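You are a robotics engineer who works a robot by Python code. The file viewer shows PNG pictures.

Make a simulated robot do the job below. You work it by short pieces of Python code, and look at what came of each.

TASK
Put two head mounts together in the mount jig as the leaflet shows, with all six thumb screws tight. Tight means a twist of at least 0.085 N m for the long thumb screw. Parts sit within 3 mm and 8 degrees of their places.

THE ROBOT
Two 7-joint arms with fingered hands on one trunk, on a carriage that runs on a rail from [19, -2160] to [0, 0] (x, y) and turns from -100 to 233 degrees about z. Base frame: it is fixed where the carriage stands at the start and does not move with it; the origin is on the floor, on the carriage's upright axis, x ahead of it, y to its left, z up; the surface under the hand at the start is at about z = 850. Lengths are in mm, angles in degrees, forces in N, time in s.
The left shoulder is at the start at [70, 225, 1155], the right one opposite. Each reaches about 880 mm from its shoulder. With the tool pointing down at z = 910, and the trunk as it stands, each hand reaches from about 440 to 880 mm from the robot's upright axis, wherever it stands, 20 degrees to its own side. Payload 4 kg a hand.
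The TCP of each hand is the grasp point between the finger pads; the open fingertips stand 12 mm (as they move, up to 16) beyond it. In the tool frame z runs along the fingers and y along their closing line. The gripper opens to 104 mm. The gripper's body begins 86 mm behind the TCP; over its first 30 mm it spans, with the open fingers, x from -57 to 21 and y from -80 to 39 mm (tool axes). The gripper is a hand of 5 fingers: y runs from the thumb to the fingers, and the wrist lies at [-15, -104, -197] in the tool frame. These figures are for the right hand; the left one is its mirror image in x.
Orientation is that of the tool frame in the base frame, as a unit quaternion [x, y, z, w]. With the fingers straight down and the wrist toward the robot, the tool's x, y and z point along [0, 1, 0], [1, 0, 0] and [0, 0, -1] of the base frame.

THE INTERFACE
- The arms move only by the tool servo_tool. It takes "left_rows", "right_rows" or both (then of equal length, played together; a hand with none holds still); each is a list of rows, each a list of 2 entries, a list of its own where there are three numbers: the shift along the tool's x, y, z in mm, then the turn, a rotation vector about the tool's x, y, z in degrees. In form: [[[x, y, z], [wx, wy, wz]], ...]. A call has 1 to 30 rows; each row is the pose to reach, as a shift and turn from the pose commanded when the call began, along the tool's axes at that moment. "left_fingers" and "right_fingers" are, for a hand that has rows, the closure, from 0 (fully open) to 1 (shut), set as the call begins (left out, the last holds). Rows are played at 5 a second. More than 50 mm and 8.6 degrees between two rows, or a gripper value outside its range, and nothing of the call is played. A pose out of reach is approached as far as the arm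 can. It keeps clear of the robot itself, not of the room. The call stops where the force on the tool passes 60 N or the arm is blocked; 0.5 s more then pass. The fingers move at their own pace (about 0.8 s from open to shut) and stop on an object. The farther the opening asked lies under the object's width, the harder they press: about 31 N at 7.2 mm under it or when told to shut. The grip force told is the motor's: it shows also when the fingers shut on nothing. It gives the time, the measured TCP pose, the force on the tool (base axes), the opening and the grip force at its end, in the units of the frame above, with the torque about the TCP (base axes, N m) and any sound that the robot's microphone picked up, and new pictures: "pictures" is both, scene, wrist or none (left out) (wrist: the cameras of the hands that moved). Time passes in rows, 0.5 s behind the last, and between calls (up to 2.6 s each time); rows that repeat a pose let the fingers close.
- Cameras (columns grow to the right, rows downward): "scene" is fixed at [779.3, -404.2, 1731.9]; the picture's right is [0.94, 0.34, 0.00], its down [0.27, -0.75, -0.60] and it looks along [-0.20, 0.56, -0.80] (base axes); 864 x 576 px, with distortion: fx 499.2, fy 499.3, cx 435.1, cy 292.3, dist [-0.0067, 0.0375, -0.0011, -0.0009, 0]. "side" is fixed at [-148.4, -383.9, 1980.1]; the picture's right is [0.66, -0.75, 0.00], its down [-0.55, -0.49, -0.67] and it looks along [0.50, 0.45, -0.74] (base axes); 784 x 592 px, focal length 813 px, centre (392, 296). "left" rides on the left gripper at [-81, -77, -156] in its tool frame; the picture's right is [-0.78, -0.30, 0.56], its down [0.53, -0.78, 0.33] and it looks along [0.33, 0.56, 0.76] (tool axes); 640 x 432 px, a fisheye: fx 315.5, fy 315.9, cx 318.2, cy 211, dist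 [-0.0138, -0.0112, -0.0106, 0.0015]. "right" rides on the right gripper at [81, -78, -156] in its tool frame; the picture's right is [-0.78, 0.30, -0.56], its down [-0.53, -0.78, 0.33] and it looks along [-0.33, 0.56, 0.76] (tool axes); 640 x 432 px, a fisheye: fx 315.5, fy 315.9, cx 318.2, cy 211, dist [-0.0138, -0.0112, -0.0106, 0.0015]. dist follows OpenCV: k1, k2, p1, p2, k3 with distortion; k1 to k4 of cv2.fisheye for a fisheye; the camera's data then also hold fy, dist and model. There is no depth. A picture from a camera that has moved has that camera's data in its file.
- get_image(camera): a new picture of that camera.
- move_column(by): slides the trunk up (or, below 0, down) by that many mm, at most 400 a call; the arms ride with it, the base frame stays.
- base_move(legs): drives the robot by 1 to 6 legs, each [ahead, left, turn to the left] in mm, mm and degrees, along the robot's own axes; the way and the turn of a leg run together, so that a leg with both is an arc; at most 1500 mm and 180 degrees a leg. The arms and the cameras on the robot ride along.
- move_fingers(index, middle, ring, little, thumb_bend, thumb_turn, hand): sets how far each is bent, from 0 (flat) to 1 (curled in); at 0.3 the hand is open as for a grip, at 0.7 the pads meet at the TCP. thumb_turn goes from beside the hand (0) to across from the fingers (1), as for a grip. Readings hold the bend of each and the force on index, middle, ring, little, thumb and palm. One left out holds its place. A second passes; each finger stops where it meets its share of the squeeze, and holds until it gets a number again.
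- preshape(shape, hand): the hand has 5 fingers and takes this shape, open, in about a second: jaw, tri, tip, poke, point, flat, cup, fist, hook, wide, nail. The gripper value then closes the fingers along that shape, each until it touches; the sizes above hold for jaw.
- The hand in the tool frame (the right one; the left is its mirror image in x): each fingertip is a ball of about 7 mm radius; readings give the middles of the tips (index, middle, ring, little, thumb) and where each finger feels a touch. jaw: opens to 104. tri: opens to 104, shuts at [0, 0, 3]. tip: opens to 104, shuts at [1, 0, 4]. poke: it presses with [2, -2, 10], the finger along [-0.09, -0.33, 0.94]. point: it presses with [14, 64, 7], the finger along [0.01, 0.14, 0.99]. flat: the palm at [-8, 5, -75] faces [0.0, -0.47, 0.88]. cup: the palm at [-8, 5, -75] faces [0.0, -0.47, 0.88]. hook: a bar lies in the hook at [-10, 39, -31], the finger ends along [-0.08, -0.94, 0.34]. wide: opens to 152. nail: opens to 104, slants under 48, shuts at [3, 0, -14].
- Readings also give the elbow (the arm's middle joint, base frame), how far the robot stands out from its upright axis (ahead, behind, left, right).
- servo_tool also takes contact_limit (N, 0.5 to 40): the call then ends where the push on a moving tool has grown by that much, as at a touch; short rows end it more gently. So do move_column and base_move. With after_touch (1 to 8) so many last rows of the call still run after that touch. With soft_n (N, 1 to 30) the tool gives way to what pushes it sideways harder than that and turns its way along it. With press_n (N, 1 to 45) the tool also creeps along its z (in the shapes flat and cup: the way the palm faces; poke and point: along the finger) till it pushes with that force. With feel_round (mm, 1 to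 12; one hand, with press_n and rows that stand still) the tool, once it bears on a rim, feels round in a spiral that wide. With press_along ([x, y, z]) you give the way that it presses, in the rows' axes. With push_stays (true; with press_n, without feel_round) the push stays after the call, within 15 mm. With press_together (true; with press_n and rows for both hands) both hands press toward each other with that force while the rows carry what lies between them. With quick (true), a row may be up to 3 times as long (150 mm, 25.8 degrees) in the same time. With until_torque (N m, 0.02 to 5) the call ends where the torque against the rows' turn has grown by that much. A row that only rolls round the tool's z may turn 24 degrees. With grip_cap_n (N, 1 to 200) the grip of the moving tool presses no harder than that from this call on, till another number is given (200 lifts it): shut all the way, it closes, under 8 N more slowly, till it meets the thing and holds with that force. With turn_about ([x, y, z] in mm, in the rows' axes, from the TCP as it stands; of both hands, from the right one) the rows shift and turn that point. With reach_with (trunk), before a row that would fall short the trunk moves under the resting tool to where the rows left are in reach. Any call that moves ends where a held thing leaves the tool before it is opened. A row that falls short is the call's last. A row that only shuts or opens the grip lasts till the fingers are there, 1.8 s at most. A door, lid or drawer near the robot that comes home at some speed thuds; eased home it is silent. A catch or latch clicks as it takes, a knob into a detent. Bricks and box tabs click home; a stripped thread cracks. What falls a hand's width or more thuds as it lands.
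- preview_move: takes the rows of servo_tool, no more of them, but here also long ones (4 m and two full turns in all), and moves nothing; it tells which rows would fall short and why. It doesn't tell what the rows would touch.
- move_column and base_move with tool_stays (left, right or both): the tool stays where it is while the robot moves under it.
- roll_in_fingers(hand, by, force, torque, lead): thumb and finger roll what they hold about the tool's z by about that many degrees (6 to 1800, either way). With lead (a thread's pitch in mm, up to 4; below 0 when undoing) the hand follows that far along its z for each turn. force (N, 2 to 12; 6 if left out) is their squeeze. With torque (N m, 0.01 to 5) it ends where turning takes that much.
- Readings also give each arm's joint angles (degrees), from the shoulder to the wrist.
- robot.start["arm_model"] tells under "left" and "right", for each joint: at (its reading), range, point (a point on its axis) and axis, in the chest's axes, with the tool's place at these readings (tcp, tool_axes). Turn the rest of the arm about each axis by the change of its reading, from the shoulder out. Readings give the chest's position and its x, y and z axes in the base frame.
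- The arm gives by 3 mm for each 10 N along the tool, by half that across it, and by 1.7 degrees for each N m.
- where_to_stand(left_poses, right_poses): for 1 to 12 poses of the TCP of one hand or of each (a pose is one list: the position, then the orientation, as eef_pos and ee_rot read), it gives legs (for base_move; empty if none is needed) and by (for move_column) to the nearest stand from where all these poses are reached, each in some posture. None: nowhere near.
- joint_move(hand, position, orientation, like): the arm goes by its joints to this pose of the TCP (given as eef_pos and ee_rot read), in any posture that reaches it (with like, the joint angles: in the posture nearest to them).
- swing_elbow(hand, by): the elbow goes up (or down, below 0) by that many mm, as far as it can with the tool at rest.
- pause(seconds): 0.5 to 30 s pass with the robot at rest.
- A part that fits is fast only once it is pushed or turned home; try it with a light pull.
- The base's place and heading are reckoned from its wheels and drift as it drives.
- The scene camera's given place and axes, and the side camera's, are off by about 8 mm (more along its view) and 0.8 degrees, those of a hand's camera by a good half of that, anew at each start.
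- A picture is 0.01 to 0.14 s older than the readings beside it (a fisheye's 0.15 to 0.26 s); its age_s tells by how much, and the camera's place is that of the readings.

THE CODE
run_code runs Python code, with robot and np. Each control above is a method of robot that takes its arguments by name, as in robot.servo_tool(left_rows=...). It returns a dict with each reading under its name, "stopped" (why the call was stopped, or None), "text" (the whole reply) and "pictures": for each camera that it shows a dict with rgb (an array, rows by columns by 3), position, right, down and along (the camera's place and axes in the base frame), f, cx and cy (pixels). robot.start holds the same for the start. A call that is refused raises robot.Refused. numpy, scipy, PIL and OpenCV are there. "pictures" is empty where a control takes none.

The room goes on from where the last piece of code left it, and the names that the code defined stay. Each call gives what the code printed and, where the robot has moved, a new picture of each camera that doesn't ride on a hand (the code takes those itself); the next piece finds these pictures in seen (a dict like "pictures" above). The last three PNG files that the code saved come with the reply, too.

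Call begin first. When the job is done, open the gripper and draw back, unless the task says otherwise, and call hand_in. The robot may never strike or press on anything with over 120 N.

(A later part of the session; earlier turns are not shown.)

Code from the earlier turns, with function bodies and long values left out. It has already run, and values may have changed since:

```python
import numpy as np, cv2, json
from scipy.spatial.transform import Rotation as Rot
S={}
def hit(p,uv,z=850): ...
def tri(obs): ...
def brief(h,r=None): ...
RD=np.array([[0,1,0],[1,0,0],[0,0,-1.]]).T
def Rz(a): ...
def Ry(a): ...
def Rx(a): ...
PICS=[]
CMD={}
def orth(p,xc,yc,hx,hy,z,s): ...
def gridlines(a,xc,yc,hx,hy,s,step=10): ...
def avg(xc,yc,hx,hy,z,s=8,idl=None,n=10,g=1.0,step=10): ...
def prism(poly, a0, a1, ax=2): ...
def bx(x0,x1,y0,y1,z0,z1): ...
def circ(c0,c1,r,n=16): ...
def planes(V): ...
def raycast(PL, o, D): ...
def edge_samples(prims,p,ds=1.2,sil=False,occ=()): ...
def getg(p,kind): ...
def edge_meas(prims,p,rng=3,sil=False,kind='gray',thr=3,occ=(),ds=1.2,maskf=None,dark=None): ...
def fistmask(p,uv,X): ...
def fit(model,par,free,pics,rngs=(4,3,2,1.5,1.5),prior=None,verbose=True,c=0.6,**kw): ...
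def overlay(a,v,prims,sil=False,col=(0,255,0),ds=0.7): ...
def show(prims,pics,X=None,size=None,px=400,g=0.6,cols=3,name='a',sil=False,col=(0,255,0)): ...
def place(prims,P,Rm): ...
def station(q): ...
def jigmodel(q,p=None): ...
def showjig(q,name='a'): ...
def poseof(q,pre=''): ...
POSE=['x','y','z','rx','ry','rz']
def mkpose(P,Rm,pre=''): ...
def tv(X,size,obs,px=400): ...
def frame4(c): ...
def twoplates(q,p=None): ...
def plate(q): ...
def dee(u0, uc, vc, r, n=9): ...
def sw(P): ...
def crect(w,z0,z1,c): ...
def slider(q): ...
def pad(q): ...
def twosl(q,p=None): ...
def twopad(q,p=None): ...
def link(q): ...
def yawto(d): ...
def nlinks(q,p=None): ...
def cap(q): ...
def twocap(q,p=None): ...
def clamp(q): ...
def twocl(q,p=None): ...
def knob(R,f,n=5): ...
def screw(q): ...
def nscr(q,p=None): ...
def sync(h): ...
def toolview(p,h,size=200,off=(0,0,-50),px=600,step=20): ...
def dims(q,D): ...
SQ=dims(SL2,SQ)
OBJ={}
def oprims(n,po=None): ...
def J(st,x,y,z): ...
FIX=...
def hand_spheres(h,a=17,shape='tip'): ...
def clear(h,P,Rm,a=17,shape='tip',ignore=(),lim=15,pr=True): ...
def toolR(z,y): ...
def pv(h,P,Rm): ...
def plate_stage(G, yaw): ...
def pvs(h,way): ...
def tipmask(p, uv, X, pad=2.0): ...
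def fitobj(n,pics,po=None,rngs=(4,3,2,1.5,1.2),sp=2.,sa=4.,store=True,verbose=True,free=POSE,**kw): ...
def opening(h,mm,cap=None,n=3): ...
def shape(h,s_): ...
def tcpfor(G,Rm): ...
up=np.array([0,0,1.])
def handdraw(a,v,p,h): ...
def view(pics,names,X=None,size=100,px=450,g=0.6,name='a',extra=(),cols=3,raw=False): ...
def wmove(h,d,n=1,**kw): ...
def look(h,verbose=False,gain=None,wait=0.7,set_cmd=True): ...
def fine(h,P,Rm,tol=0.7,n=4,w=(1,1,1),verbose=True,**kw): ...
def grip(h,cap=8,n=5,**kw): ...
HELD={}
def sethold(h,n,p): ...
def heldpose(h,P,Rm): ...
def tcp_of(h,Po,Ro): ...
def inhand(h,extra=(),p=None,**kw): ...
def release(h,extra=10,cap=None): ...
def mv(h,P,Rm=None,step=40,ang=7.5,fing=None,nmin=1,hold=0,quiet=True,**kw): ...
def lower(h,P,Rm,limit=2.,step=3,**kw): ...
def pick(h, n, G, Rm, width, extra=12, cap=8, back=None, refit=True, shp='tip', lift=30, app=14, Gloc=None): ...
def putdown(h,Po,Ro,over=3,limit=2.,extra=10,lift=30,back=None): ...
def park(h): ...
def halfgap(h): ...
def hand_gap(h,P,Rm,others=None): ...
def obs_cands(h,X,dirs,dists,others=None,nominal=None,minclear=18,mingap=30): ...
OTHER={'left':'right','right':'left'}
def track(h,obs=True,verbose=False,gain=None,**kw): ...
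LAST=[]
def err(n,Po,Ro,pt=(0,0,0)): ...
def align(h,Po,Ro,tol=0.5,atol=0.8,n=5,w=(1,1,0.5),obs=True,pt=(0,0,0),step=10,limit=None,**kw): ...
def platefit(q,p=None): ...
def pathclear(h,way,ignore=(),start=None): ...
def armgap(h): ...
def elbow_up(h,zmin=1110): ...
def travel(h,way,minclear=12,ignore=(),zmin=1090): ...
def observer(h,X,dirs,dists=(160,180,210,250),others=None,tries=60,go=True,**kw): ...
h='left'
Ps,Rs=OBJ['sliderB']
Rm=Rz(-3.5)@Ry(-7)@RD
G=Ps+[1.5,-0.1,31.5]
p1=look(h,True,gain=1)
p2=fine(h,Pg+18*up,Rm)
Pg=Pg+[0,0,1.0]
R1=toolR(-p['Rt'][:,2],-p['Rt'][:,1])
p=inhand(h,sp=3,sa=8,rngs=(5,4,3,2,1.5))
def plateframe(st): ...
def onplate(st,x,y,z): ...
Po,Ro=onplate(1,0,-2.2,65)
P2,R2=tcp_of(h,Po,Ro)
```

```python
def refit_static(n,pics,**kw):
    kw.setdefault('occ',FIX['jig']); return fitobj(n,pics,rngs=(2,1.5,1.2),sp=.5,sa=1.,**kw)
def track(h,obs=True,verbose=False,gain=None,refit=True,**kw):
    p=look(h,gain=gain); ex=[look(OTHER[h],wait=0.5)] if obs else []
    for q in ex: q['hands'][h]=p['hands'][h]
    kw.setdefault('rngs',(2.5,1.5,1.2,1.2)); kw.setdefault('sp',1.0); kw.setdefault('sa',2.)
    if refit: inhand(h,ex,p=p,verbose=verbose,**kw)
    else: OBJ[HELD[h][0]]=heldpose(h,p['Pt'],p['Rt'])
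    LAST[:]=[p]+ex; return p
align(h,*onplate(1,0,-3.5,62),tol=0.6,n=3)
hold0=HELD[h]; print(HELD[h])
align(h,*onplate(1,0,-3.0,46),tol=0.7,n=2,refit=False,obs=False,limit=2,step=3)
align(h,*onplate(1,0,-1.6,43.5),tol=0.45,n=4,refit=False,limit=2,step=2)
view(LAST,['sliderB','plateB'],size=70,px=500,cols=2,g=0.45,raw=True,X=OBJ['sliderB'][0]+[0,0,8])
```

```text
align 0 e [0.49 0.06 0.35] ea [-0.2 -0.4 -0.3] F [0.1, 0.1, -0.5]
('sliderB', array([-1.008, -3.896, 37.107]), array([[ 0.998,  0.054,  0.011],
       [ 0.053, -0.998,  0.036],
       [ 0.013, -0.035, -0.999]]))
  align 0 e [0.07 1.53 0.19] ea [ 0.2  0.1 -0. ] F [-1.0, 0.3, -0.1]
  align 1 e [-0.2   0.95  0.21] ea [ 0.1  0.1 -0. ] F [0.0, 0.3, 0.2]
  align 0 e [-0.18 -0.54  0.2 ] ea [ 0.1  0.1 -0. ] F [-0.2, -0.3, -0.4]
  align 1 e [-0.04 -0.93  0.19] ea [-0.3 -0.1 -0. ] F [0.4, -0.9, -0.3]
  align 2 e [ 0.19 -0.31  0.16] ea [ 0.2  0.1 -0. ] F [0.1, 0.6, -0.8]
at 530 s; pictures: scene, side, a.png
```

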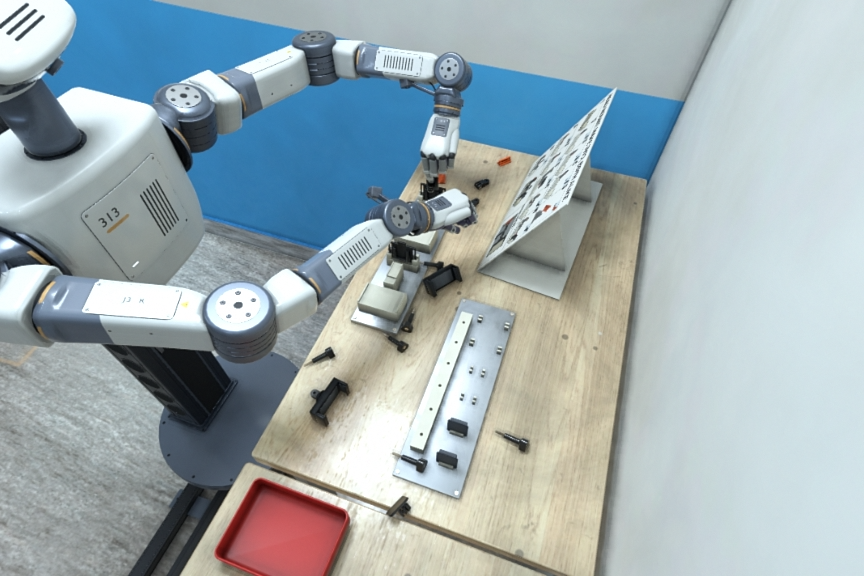

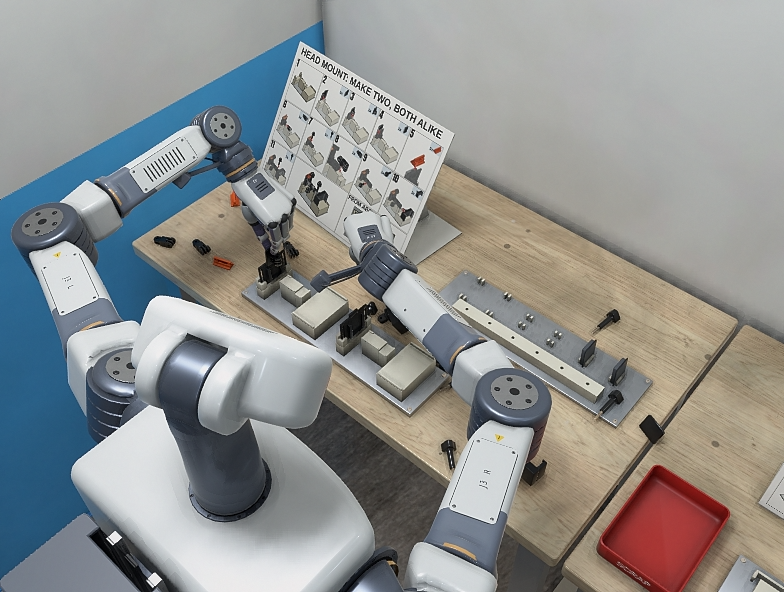

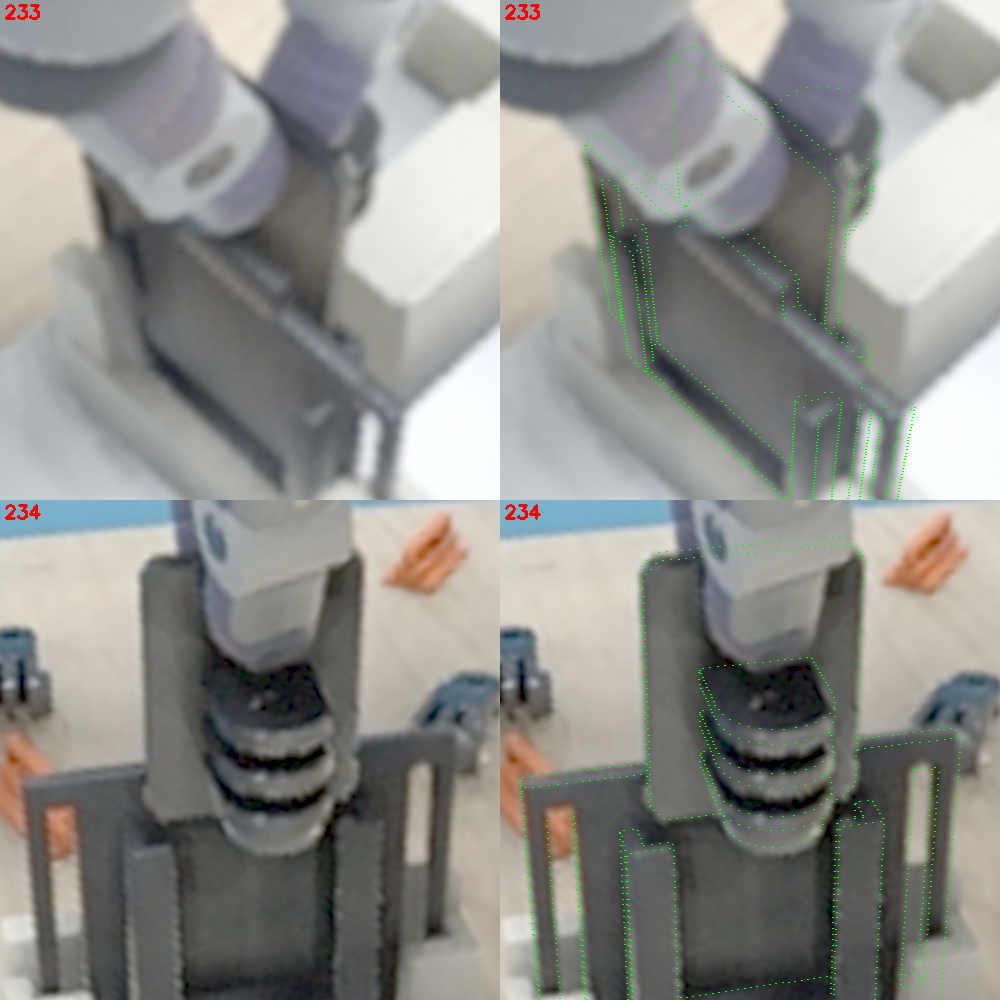

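```python
ok=align(h,*onplate(1,0,-1.6,37),n=1,refit=False,limit=2,step=1.2,obs=False)
if ok: ok=align(h,*onplate(1,0,-1.8,31.5),n=1,refit=False,limit=2,step=1.2)
else: track(h,refit=False)
view(LAST,['sliderB','plateB'],size=70,px=450,cols=2,g=0.45,raw=True,X=OBJ['sliderB'][0]+[0,0,14])
```

```text
align 0 e [0.21 0.86 0.35] ea [ 0.2  0.1 -0. ] F [0.5, 0.7, -1.1]
  align 0 e [-0.43 -0.76 -0.45] ea [-0.3 -0.1 -0. ] F [-0.6, 0.8, 0.7]
at 535 s; pictures: scene, side, a.png
```

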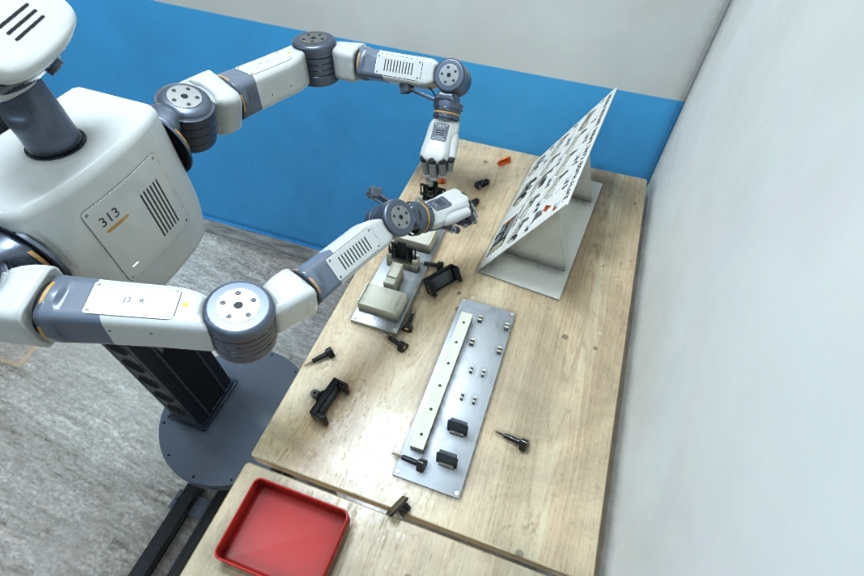

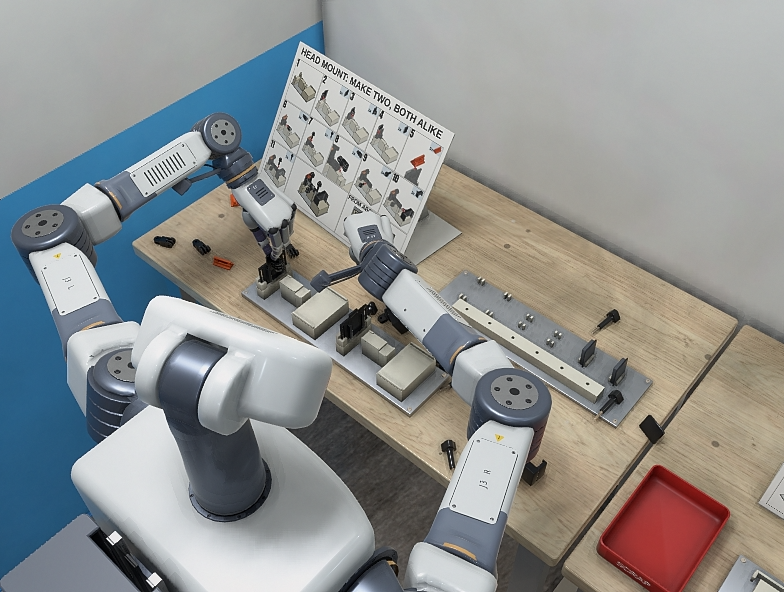

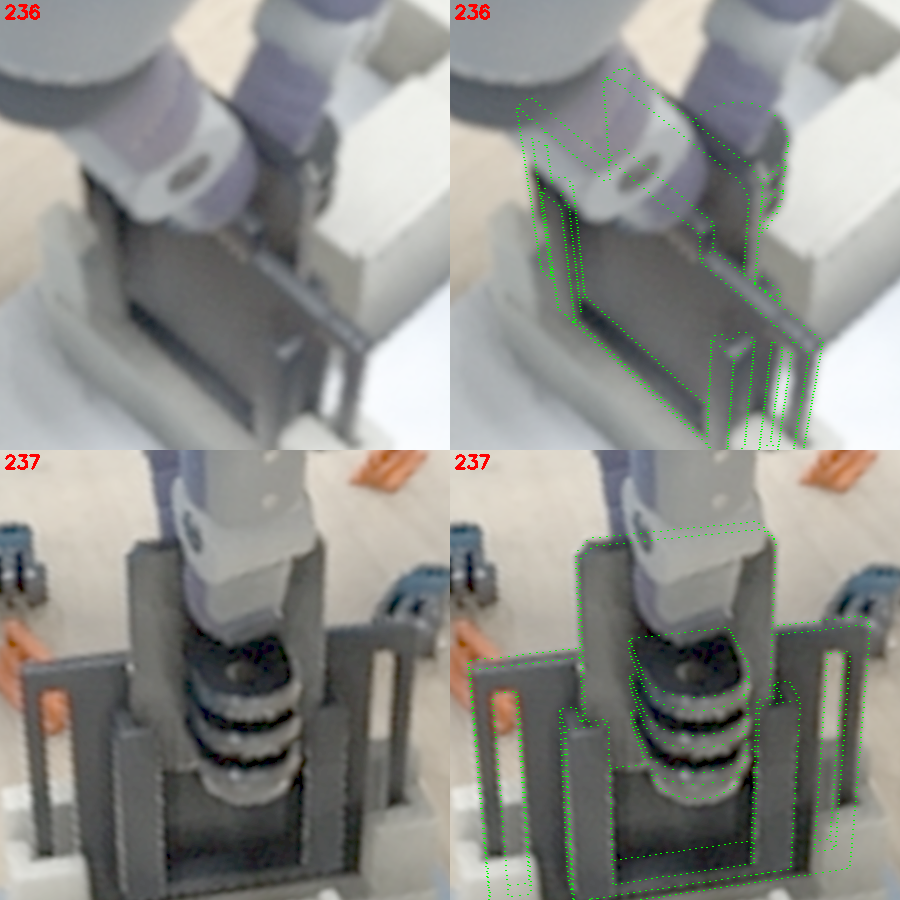

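```python
r=opening(h,8,n=4); print([l for l in r['text'].split('\n') if 'sound' in l or 'heard' in l], r['stopped']); opening(h,14); HELD.pop(h,None); wmove(h,[0,0,25],3)
pl=look(h); pr_=look('right'); OBJ['sliderB']=onplate(1,0,-1.8,9.4)
view([pl,pr_],['sliderB','plateB'],size=70,px=450,cols=2,g=0.45,raw=True,X=OBJ['sliderB'][0]+[0,0,22])
```

```text
[] None
at 539 s; pictures: scene, side, a.png
```

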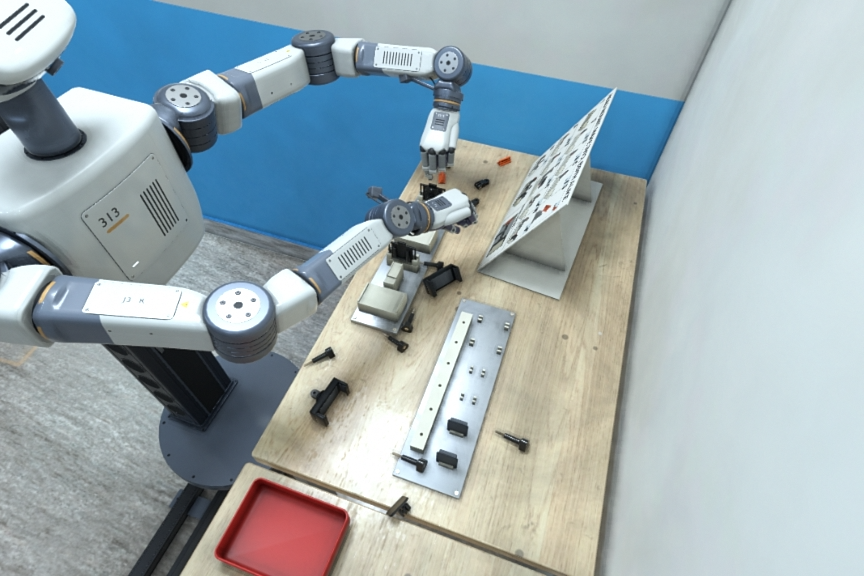

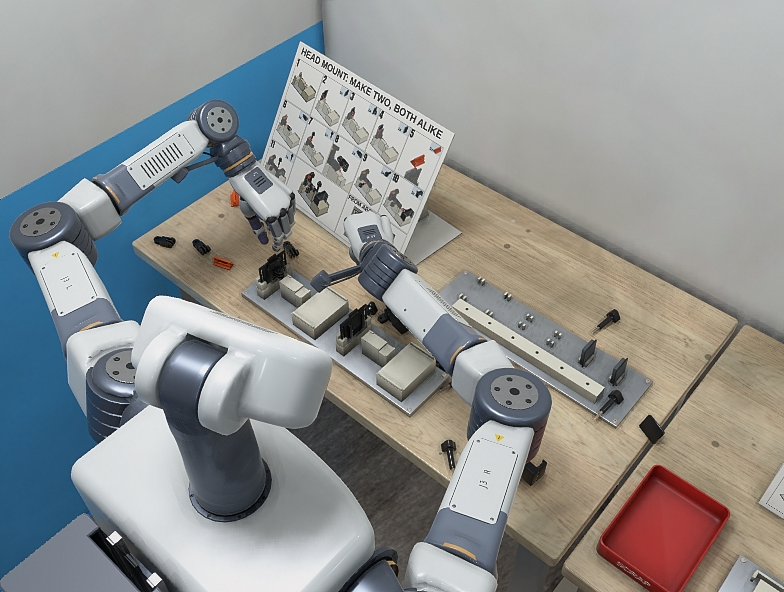

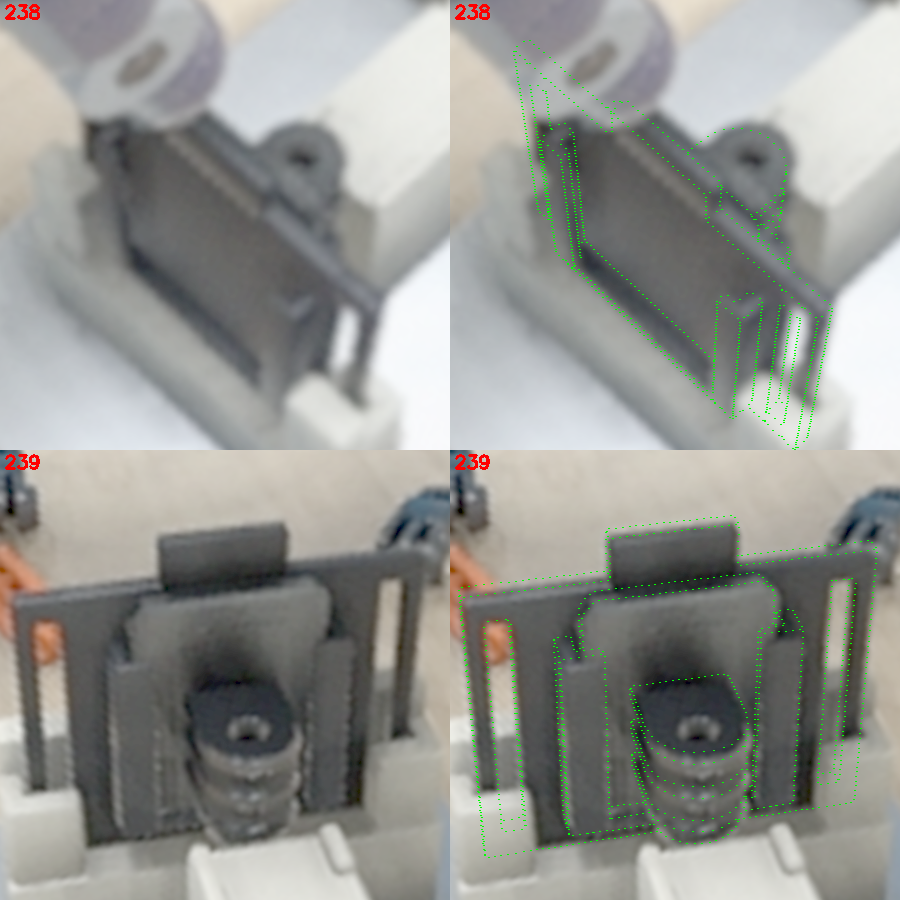

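```python
park('left'); h='right'
mv(h,CMD[h][0]+[0,-20,80]); mv(h,[540,100,1060],RD); elbow_up(h); mv(h,[600,-200,1000],RD); print(S['right_elbow'])
Ps,Rs=OBJ['sliderA']; Gl=np.array([4,-1.4,32.5]); G=Ps+Rs@Gl; print(G)
cands={}
for th in(25,32,40):
    u=np.cos(np.radians(th))*Rs[:,0]+np.sin(np.radians(th))*Rs[:,2]; Rm=toolR(-u,-Rs[:,1]); Pg=tcpfor(G,Rm); cands[th]=(Pg,Rm); print(th,pvs(h,[(Pg+50*up,Rm),(Pg,Rm)])[:200]); clear(h,Pg,Rm,14,lim=20)
Pg,Rm=cands[32]; res=[]
for x in(560,580,600):
  for y in(-80,-50,-20,10):
    for yaw in(20,35,50,65):
        R1=Rz(yaw+90)@Rx(14); P1=np.array([x,y,850.9]); R2=R1@Rs.T@Rm; P2=P1+R1@Rs.T@(Pg-Ps); o=clear(h,P2,R2,15,ignore=['sliderA'],lim=60,pr=False); o2=[k for k in o if k[1]!='table']; res.append((o2[0][0],x,y,yaw,o[:2],P2,R2))
res.sort(key=lambda r:-r[0])
for r_ in res[:5]: print(r_[:5],pvs(h,[(Pg+50*up,Rm),(r_[5]+80*up,r_[6]),(r_[5],r_[6])])[:150])
```

```text
[301.6, -475.2, 1178.0]
[ 661.543 -233.508  866.245]
25 ok
  clear [(1.8, 'table', 'indextip'), (2.0, 'sliderA', 'indextip')]
32 ok
  clear [(1.8, 'table', 'indextip'), (1.9, 'sliderA', 'indextip'), (11.6, 'leaf2', 'wrist')]
40 ok
  clear [(1.9, 'sliderA', 'indextip'), (1.9, 'table', 'indextip'), (14.3, 'leaf2', 'wrist')]
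(23.6, 560, -20, 65, [(20.9, 'table', 'indextip'), (23.6, 'clampB', 'thumb')]) ok
(21.1, 580, -50, 35, [(20.9, 'table', 'indextip'), (21.1, 'jig', 'cam')]) ok
(19.9, 600, -80, 65, [(19.9, 'rack', 'indextip'), (20.9, 'table', 'indextip')]) ok
(19.9, 600, -50, 65, [(19.9, 'rack', 'indextip'), (20.9, 'table', 'indextip')]) ok
(17.5, 560, -20, 50, [(17.5, 'screw2', 'index'), (20.9, 'table', 'indextip')]) ok
at 549 s; pictures: scene, side
```

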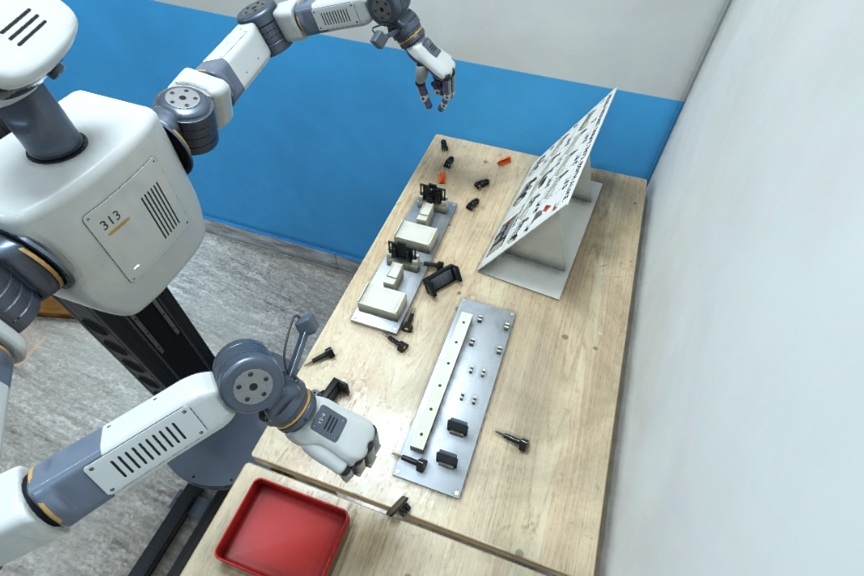

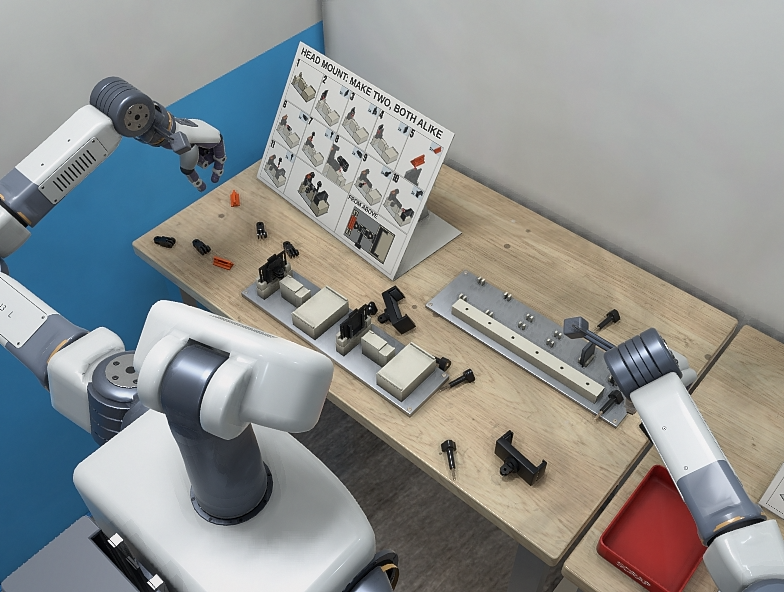

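```python
c0=hit(PICS[30],(313,379))[0]; print(c0, tri([(PICS[30],(595,138)),(PICS[31],(564,93)),(PICS[32],(589,142))]))
lf=np.array([[c0[0]-5,c0[1]+5,850],[c0[0]+140,c0[1]+15,1115],[c0[0]+210,c0[1]+20,850]],float); FIX['leaf2']=[np.vstack([lf,lf+[0,-430,0]])]
def wts(h,P,Rm): return robot.where_to_stand(**{h+'_poses':[list(map(float,P))+list(map(float,Rot.from_matrix(Rm).as_quat()))]})['text'].replace('\n',' ')[:100]
for x,y,yaw in((580,-50,35),(560,-20,50),(580,-50,20),(580,-80,10)):
    print(x,y,yaw,wts('left',[x,y,886],Rz(yaw)@Ry(10)@RD))
```

```text
[ 665.065 -409.754  850.   ] (array([ 810.16 , -403.55 , 1114.775]), [[-0.0, 0.3], [0.6, -0.4], [-0.5, 0.2]])
580 -50 35 legs: [[0.6, -66.6, 0.0]] by: 0.0
560 -20 50 legs: [] by: 0.0
580 -50 20 legs: [] by: 0.0
580 -80 10 legs: [[0.6, -66.6, 0.0]] by: 0.0
at 549 s; pictures: scene, side
```

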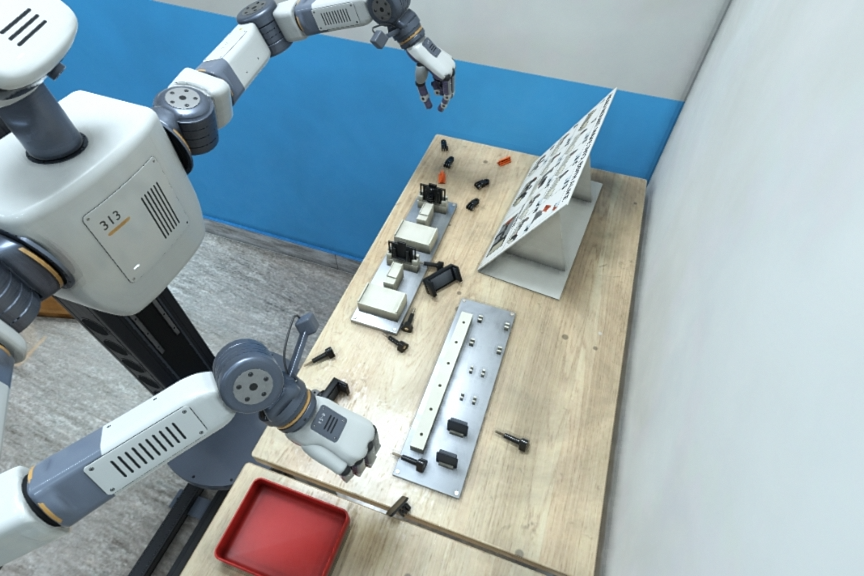

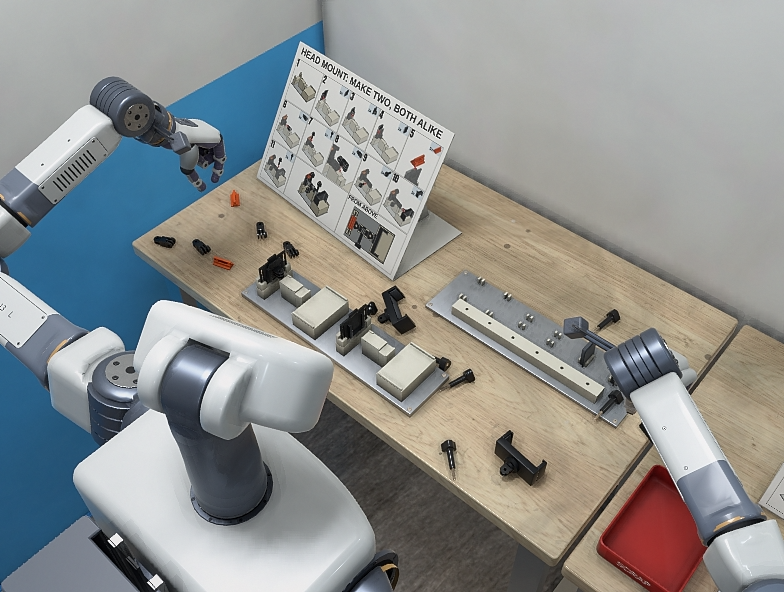

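```python
Gl=np.array([4,-1.4,33.5]); G=Ps+Rs@Gl; th=33; u=np.cos(np.radians(th))*Rs[:,0]+np.sin(np.radians(th))*Rs[:,2]; Rm=toolR(-u,-Rs[:,1]); Pg=tcpfor(G,Rm)
opening(h,14); travel(h,[(Pg+70*u,Rm)])
p1=look(h,True,gain=1); mv(h,Pg+35*u,Rm); p2=look(h); p3=fine(h,Pg+20*u,Rm,step=10)
fitobj('sliderA',[p1,p2,p3,PICS[57],PICS[58]],sp=1,sa=2); view([p2,p3],['sliderA'],size=90); clear(h,Pg,Rm,14.5)
```

```text
at [ 672. -283.  920.] elbow [300.4, -472.7, 1115.3] clear (17.1, 'leaf2', 'palm') arm (111, 'leaf2')
loc n 1112 med 0.66 dx [ 0.46 -0.59 -0.79  0.09  0.04 -0.02] sd [0.02 0.03 0.04 0.01 0.01 0.01]
  fine 3 e [ 0.22 -0.01 -0.17] ea [ 0.04 -0.16  0.11] nm 1050
  fit sliderA n 990 med 0.21 d [-0.05  0.18  0.84] da [-0.3  0.9 -0.1] sd [0.04 0.05 0.14 0.31 0.23 0.18]
  clear [(1.6, 'table', 'indextip'), (3.0, 'sliderA', 'indextip')]
at 558 s; pictures: scene, side, a.png
```

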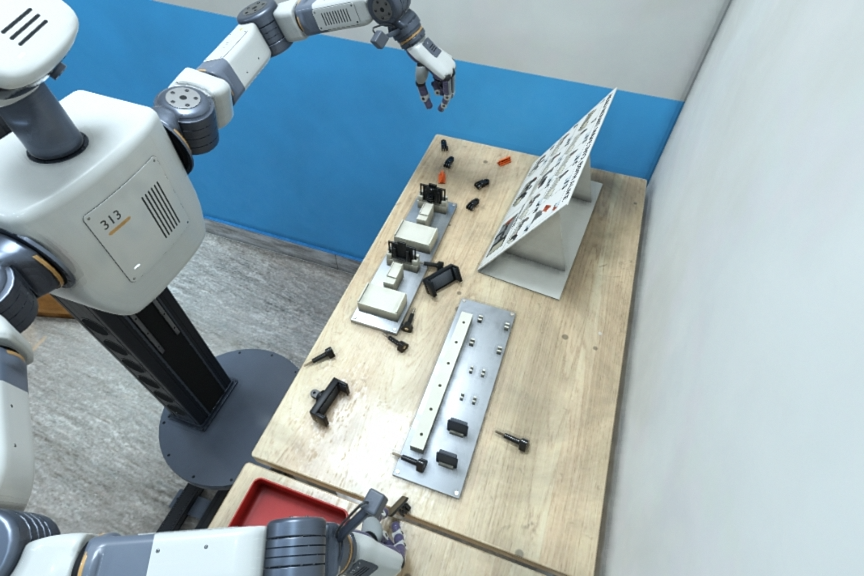

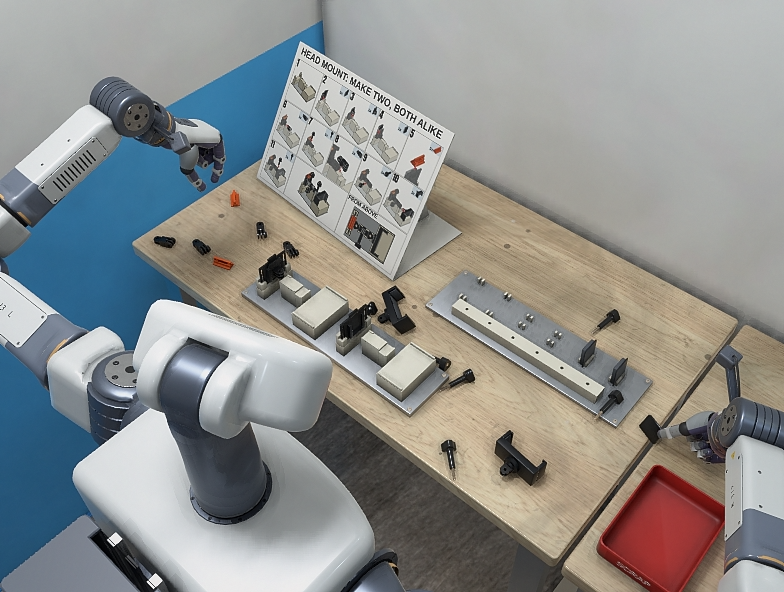

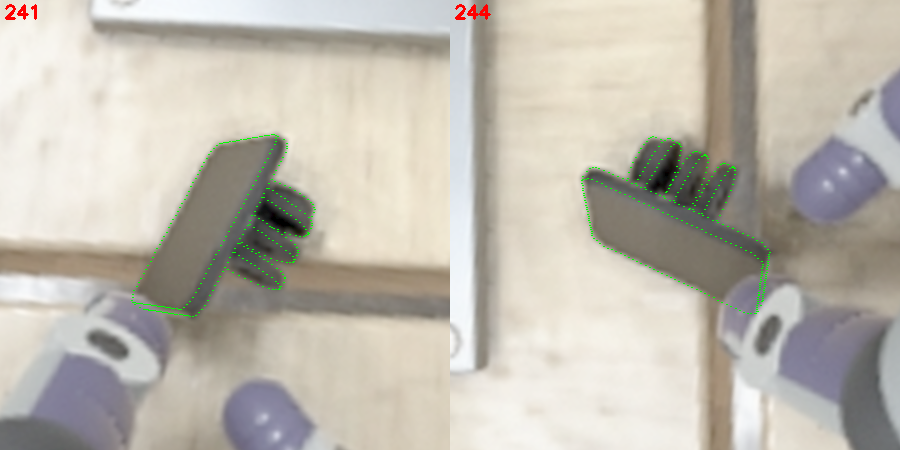

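```python
Ps,Rs=OBJ['sliderA']; G=Ps+Rs@[5.5,-1.4,33.0]; Pg=tcpfor(G,Rm)
p=fine(h,Pg,Rm,n=2,step=3,contact_limit=2)
opening(h,8,cap=7); grip(h,7); p=look(h); sethold(h,'sliderA',p); wmove(h,[0,0,8],2); wmove(h,[0,0,30]); p=inhand(h,sp=2,sa=5); print(HELD[h]); brief(h)
view([p],['sliderA'],size=90,raw=True)
```

```text
fine 2 e [ 0.12  0.3  -0.16] ea [-0.08  0.12 -0.19] nm 965
  grip open 5.0 force 6.6 ff [4.6, 0.1, 0.1, 0.1, 4.8, 0.0] F [0.6, -0.5, -0.7] tips [1.  7.6 2.9] [ 0.1 -6.9  2.1] None
  fit sliderA n 168 med 0.13 d [-0.71  0.05  0.03] da [0.4 0.7 6.9] sd [0.11 0.24 0.95 0.59 0.59 0.62]
('sliderA', array([22.449, -4.047, 26.31 ]), array([[ 0.599, -0.071, -0.798],
       [ 0.02 , -0.994,  0.104],
       [-0.801, -0.078, -0.594]]))
right pos [ 661.9 -235.8  908.3] F [-0.1, 0.1, 0.1] T [-0.02, 0.02, -0.02] open 4.7 grip 7.4 ff [4.7, 0.0, 0.2, 0.0, 4.5, 0.0] stop None
at 568 s; pictures: scene, side, a.png
```

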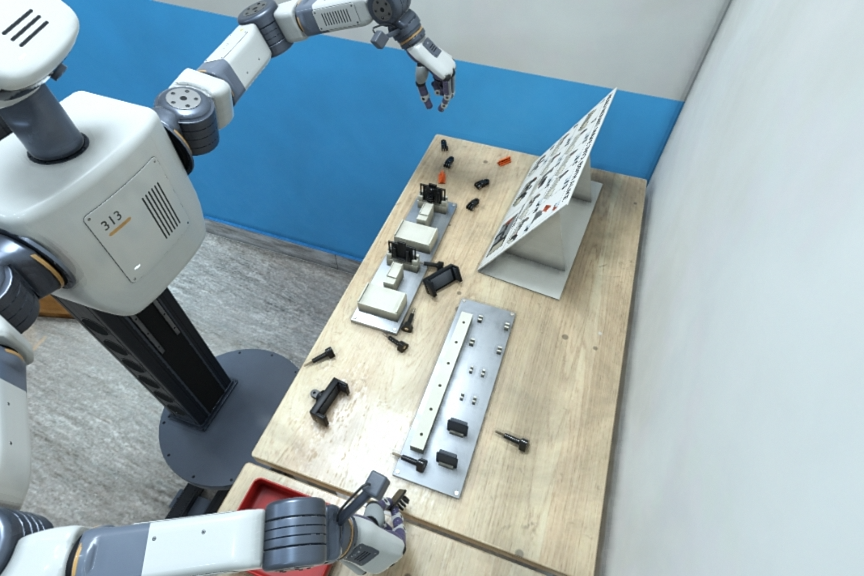

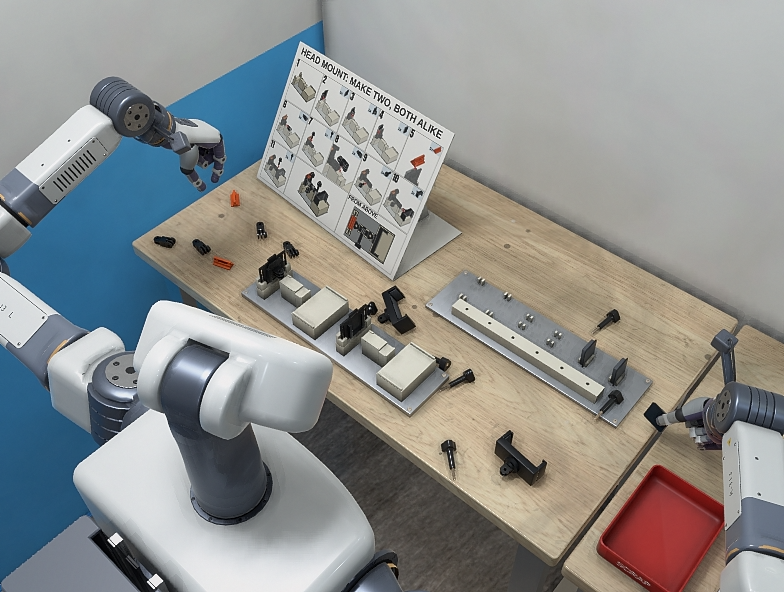

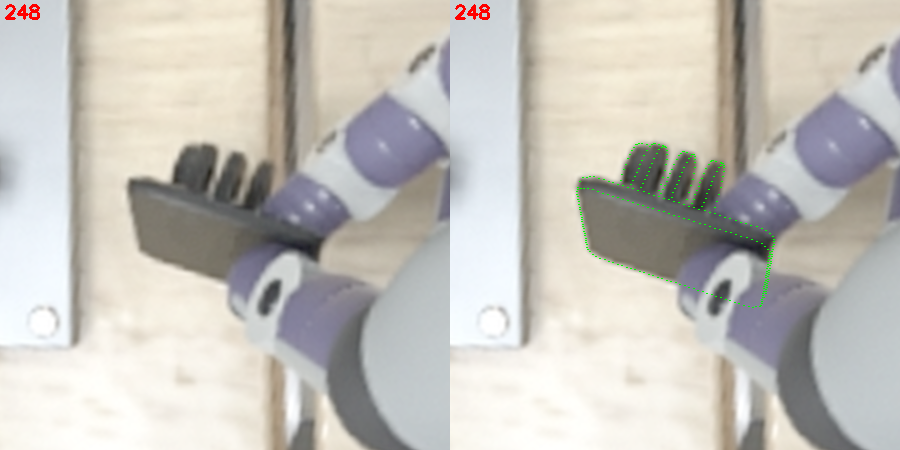

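```python
R1=Rz(55+90)@Rx(13); P1=np.array([565,-25,850.9]); P2,R2=tcp_of(h,P1,R1); clear(h,P2,R2,15,ignore=['sliderA'],lim=30)
travel(h,[([620,-200,980],CMD[h][1]),([580,-80,990],Rz(25)@RD),(P2+70*up,R2)])
p=inhand(h,sp=1.5,sa=4)
p2=putdown(h,P1,R1,extra=10,lift=35,back=[0,0,1]); print(OBJ['sliderA']); view([p2],['sliderA'],size=90,raw=True)
```

```text
clear [(22.4, 'table', 'indextip'), (23.4, 'clampB', 'thumb'), (27.9, 'screw2', 'index')]
  at [563. -14. 954.] elbow [395.7, -309.7, 1200.8] clear (99,) arm (140, 'jig')
  fit sliderA n 146 med 0.20 d [ 0.12  0.   -0.33] da [ 0.7 -0.3 -1.5] sd [0.97 0.24 0.35 0.91 0.76 0.68]
  fine 1 e [ 0.98  0.23 -0.38] ea [-0.02  0.13  0.22] nm 347
  [resync] err 3.0 mm 0.4 deg pos [563.7 -13.4 884.2] F [-0.7, 0.5, 1.3] T [-0.02, -0.02, -0.02] stopped in row 5 (right hand): the force on the tool changed by as much as was asked; the commanded 
  lower: left [0.58 0.24 2.6 ] F [0.2, -0.5, 1.1]
  fit sliderA n 200 med 0.19 d [ 0.96 -0.52 -0.32] da [-0.8 -1.3 -0. ] sd [0.75 0.15 0.38 0.38 0.7  0.43]
(array([566.897, -25.513, 850.16 ]), array([[-0.821, -0.561,  0.108],
       [ 0.571, -0.797,  0.199],
       [-0.026,  0.224,  0.974]]))
at 584 s; pictures: scene, side, a.png
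```

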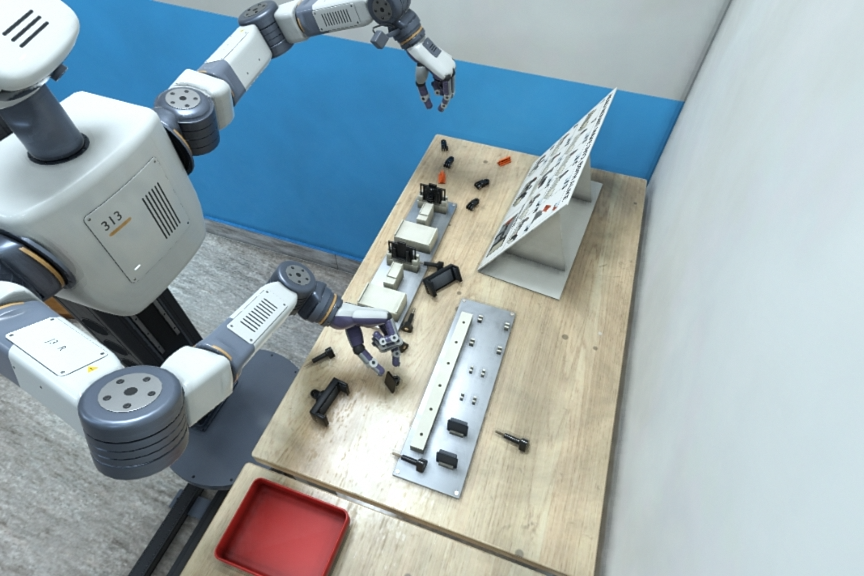

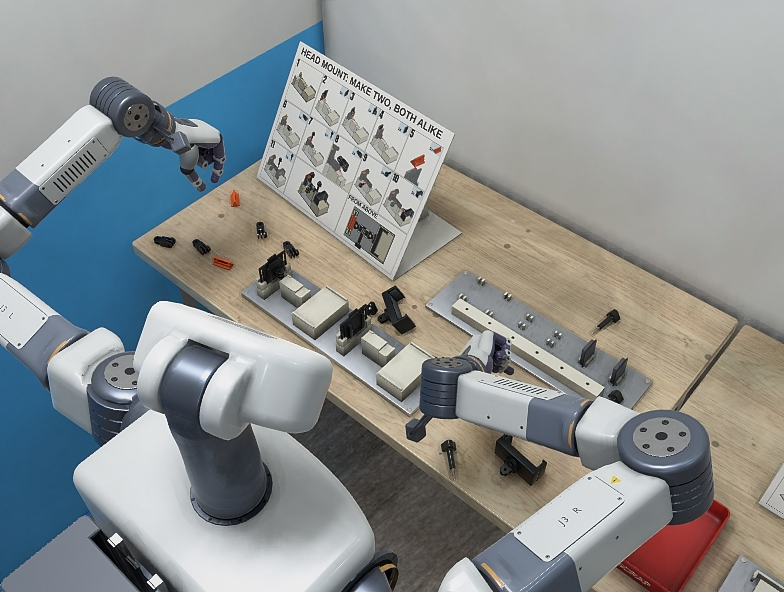

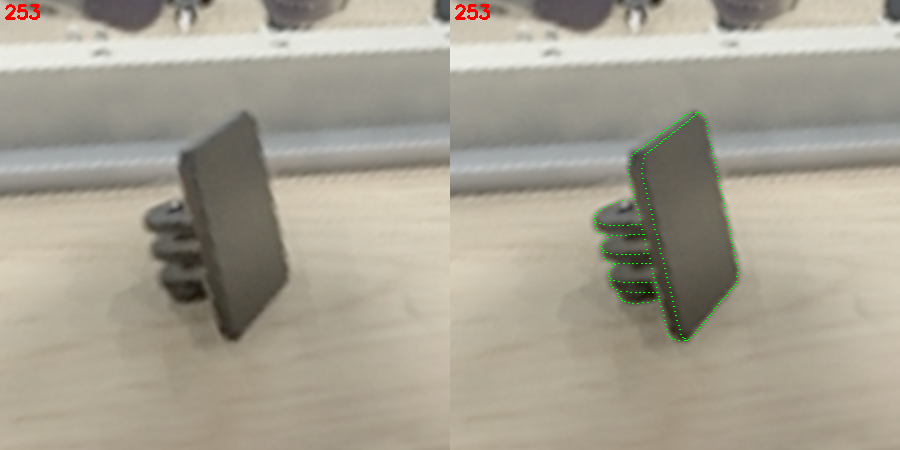

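```python
pA=p2; wmove(h,[0,0,40]); mv(h,[600,-60,950],Rz(-10)@RD); pB=look(h,gain=1); mv(h,[660,-90,950],Rz(-50)@RD); pC=look(h,gain=1)
fitobj('sliderA',[pA,pB,pC])
def slfit(q,p=None): return place(slider(q),*poseof(q))
q=fit(slfit,dict(SQ,**mkpose(*OBJ['sliderA'])),POSE+list(SQ),[pA,pB,pC],sil=True,maskf=tipmask,dark=125,rngs=(1.5,1.2),ds=.6,prior={k:.5 for k in SQ}); print(SQ)
view([pB,pC],['sliderA'],size=60,px=350)
park('right'); h='left'
Ps,Rs=OBJ['sliderA']; G=Ps+Rs@[0,-1.4,33]; Rm=toolR(-Rs[:,2],-Rs[:,1]); Pg=tcpfor(G,Rm)
print(pvs(h,[([540,200,1040],RD),(Pg+70*up,Rm),(Pg,Rm)]))
Rm2=toolR(-up,-Rs[:,1]); print(pvs(h,[([540,200,1040],RD),(Pg+70*up,Rm2),(Pg,Rm2)]))
```

```text
fit sliderA n 478 med 0.26 d [-1.04  0.23  0.65] da [-0.3  1.7  0.3] sd [0.12 0.05 0.12 0.25 0.5  0.27]
fit n=673/824 med=0.20 x=565.30(0.14) y=-25.55(0.09) z=851.35(0.16) rx=0.07(0.24) ry=0.74(0.43) rz=0.19(0.36) w=14.57(0.16) h=37.75(0.20) c=1.74(0.29) t=3.18(0.19) pz=15.53(0.19) pp=6.43(0.14) pt=1.03(0.14) hy=14.59(0.19) r=7.39(0.13) nr=6.36(0.30) nh=3.24(0.30)
{'w': 14.701218439562977, 'h': 38.81008049221437, 'c': 2.1339656961744833, 't': 2.7969388722321527, 'pz': 15.600633592677225, 'pp': 6.340464381771492, 'pt': 1.069977854965197, 'hy': 13.895798942512299, 'r': 7.67836036576067, 'nr': 6.777578635558582, 'nh': 3.163589530026794}
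ok
ok
at 594 s; pictures: scene, side, a.png
```

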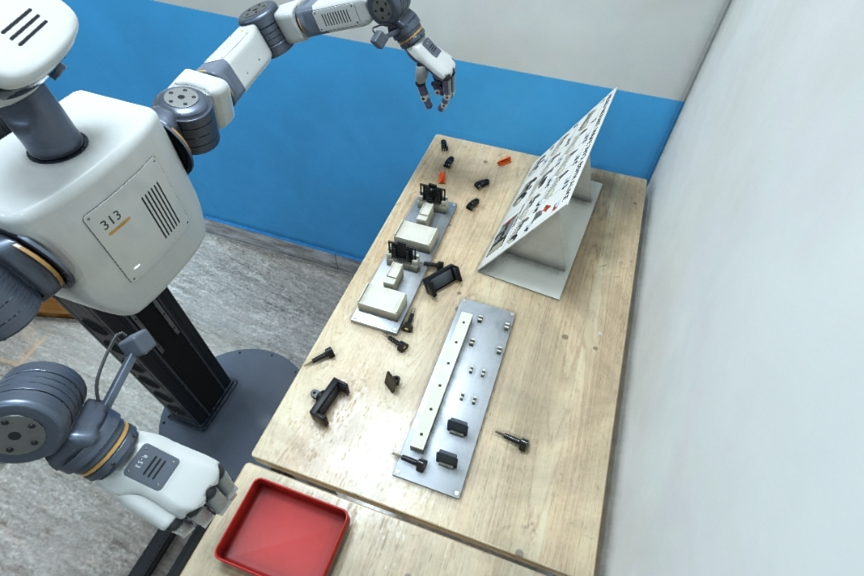

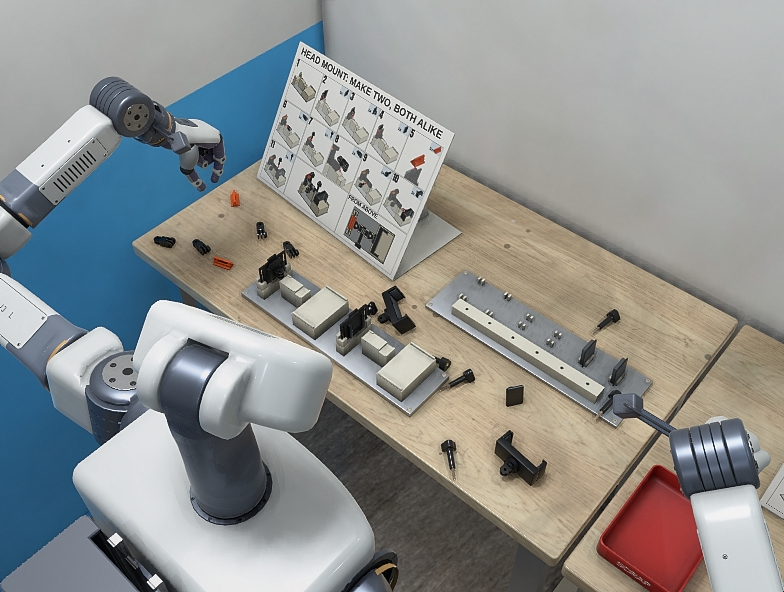

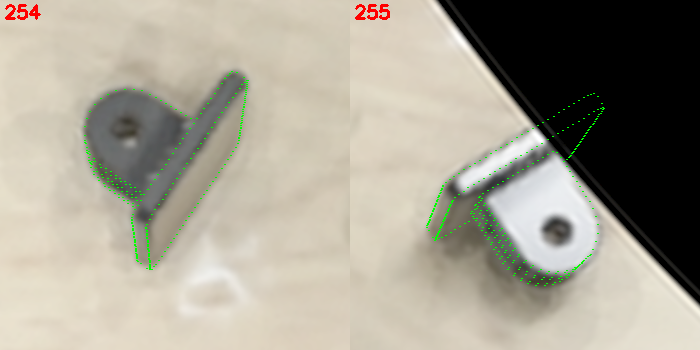

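```python
SQ.update(hy=14.5,r=7.35,t=3.05,h=38.4,nr=6.3,pt=1.05,pp=6.35); fitobj('sliderA',[pA,pB])
Ps,Rs=OBJ['sliderA']; G=Ps+Rs@[0,-1.5,33]; Rm=toolR(-Rs[:,2],-Rs[:,1]); Pg=tcpfor(G,Rm)
opening(h,16); travel(h,[([540,200,1040],RD),(Pg-70*Rm[:,2],Rm)])
p=pick(h,'sliderA',G,Rm,3,extra=13,cap=7,app=16)
refit_static('plateA',[PICS[210],PICS[211]])
Po,Ro=onplate(2,0,-3.5,65); P2,R2=tcp_of(h,Po,Ro)
travel(h,[(CMD[h][0]+[0,30,90],CMD[h][1]),([540,150,1040],Rz(-20)@RD),(P2+35*up,R2),(P2,R2)]); look(h,gain=1)
way=observer('right',J(2,0,-5,935),[[-0.35,-1,0.6],[-0.5,-1,0.7],[-0.25,-1,0.7]],others=[CMD['left'],(P2-35*up,R2)],dists=(180,210,250))
track(h,verbose=True,rngs=(4,3,2,1.5,1.2),sp=2.,sa=5); print(err('sliderA',Po,Ro)); fitobj('plateA',[LAST[1]],store=False,sp=.5,sa=1,occ=FIX['jig'])
view(LAST,['sliderA','plateA'],size=90,px=450,cols=2,g=0.5,X=OBJ['sliderA'][0]+[0,0,5])
```

```text
fit sliderA n 408 med 0.24 d [ 0.08 -0.14 -0.09] da [0.1 0.6 0.1] sd [0.13 0.06 0.12 0.27 0.49 0.28]
  at [582.  -3. 954.] elbow [409.0, 248.0, 1171.7] clear (99,) arm (154, 'clampA')
  clear []
  fine 3 e [-0.98  0.55 -0.46] ea [-0.07  0.12 -0.1 ] nm 652
  fit sliderA n 274 med 0.11 d [ 0.11  0.27 -0.38] da [ 0.1 -0.2  0.1] sd [0.17 0.27 0.74 0.54 0.49 0.37]
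  at grasp e [ 0.24  1.83 -0.04]
  fine 1 e [-0.41  0.43 -0.05] ea [-0.07  0.11 -0.1 ] nm 553
  grip open 1.7 force 7.4 ff [5.7, 0.1, 0.0, 0.0, 5.9, 0.0] F [1.9, -0.6, -0.1] tips [-0.4  6.   3.6] [ 0.1 -7.8  2.2] None
  fit sliderA n 90 med 0.09 d [-0.34 -1.09  0.16] da [-3.2  0.9 -5.2] sd [0.31 0.73 1.68 2.26 0.81 0.62]
  open 1.7 [5.8, 0.0, 0.0, 0.1, 5.7, 0.0]
  fit plateA n 602 med 0.23 d [ 0.02  0.02 -0.01] da [0.1 0.  0.1] sd [0.04 0.06 0.06 0.14 0.14 0.18]
  at [483. 254. 988.] elbow [213.7, 534.3, 1157.0] clear (34.2, 'plateA', 'indextip') arm (163, 'plateB')
  observer right try 0 dist 180 P [570. 150. 929.] z [ 0.33  0.29 -0.9 ] y [0.67 0.6  0.44] gap 71
  elbow [393.7, -300.5, 1078.6] (81, 'sliderA')
  fit sliderA n 215 med 0.09 d [-0.26  0.28  0.67] da [0.9 0.4 0.5] sd [0.08 0.11 0.1  0.47 0.43 0.42]
(array([ 0.531,  1.061, -1.205]), array([1.072, 0.246, 0.484]))
  fit plateA n 405 med 0.20 d [ 0.4   0.55 -0.29] da [-0.4  0.2  0.1] sd [0.13 0.27 0.21 0.21 0.19 0.25]
at 629 s; pictures: scene, side, a.png
```

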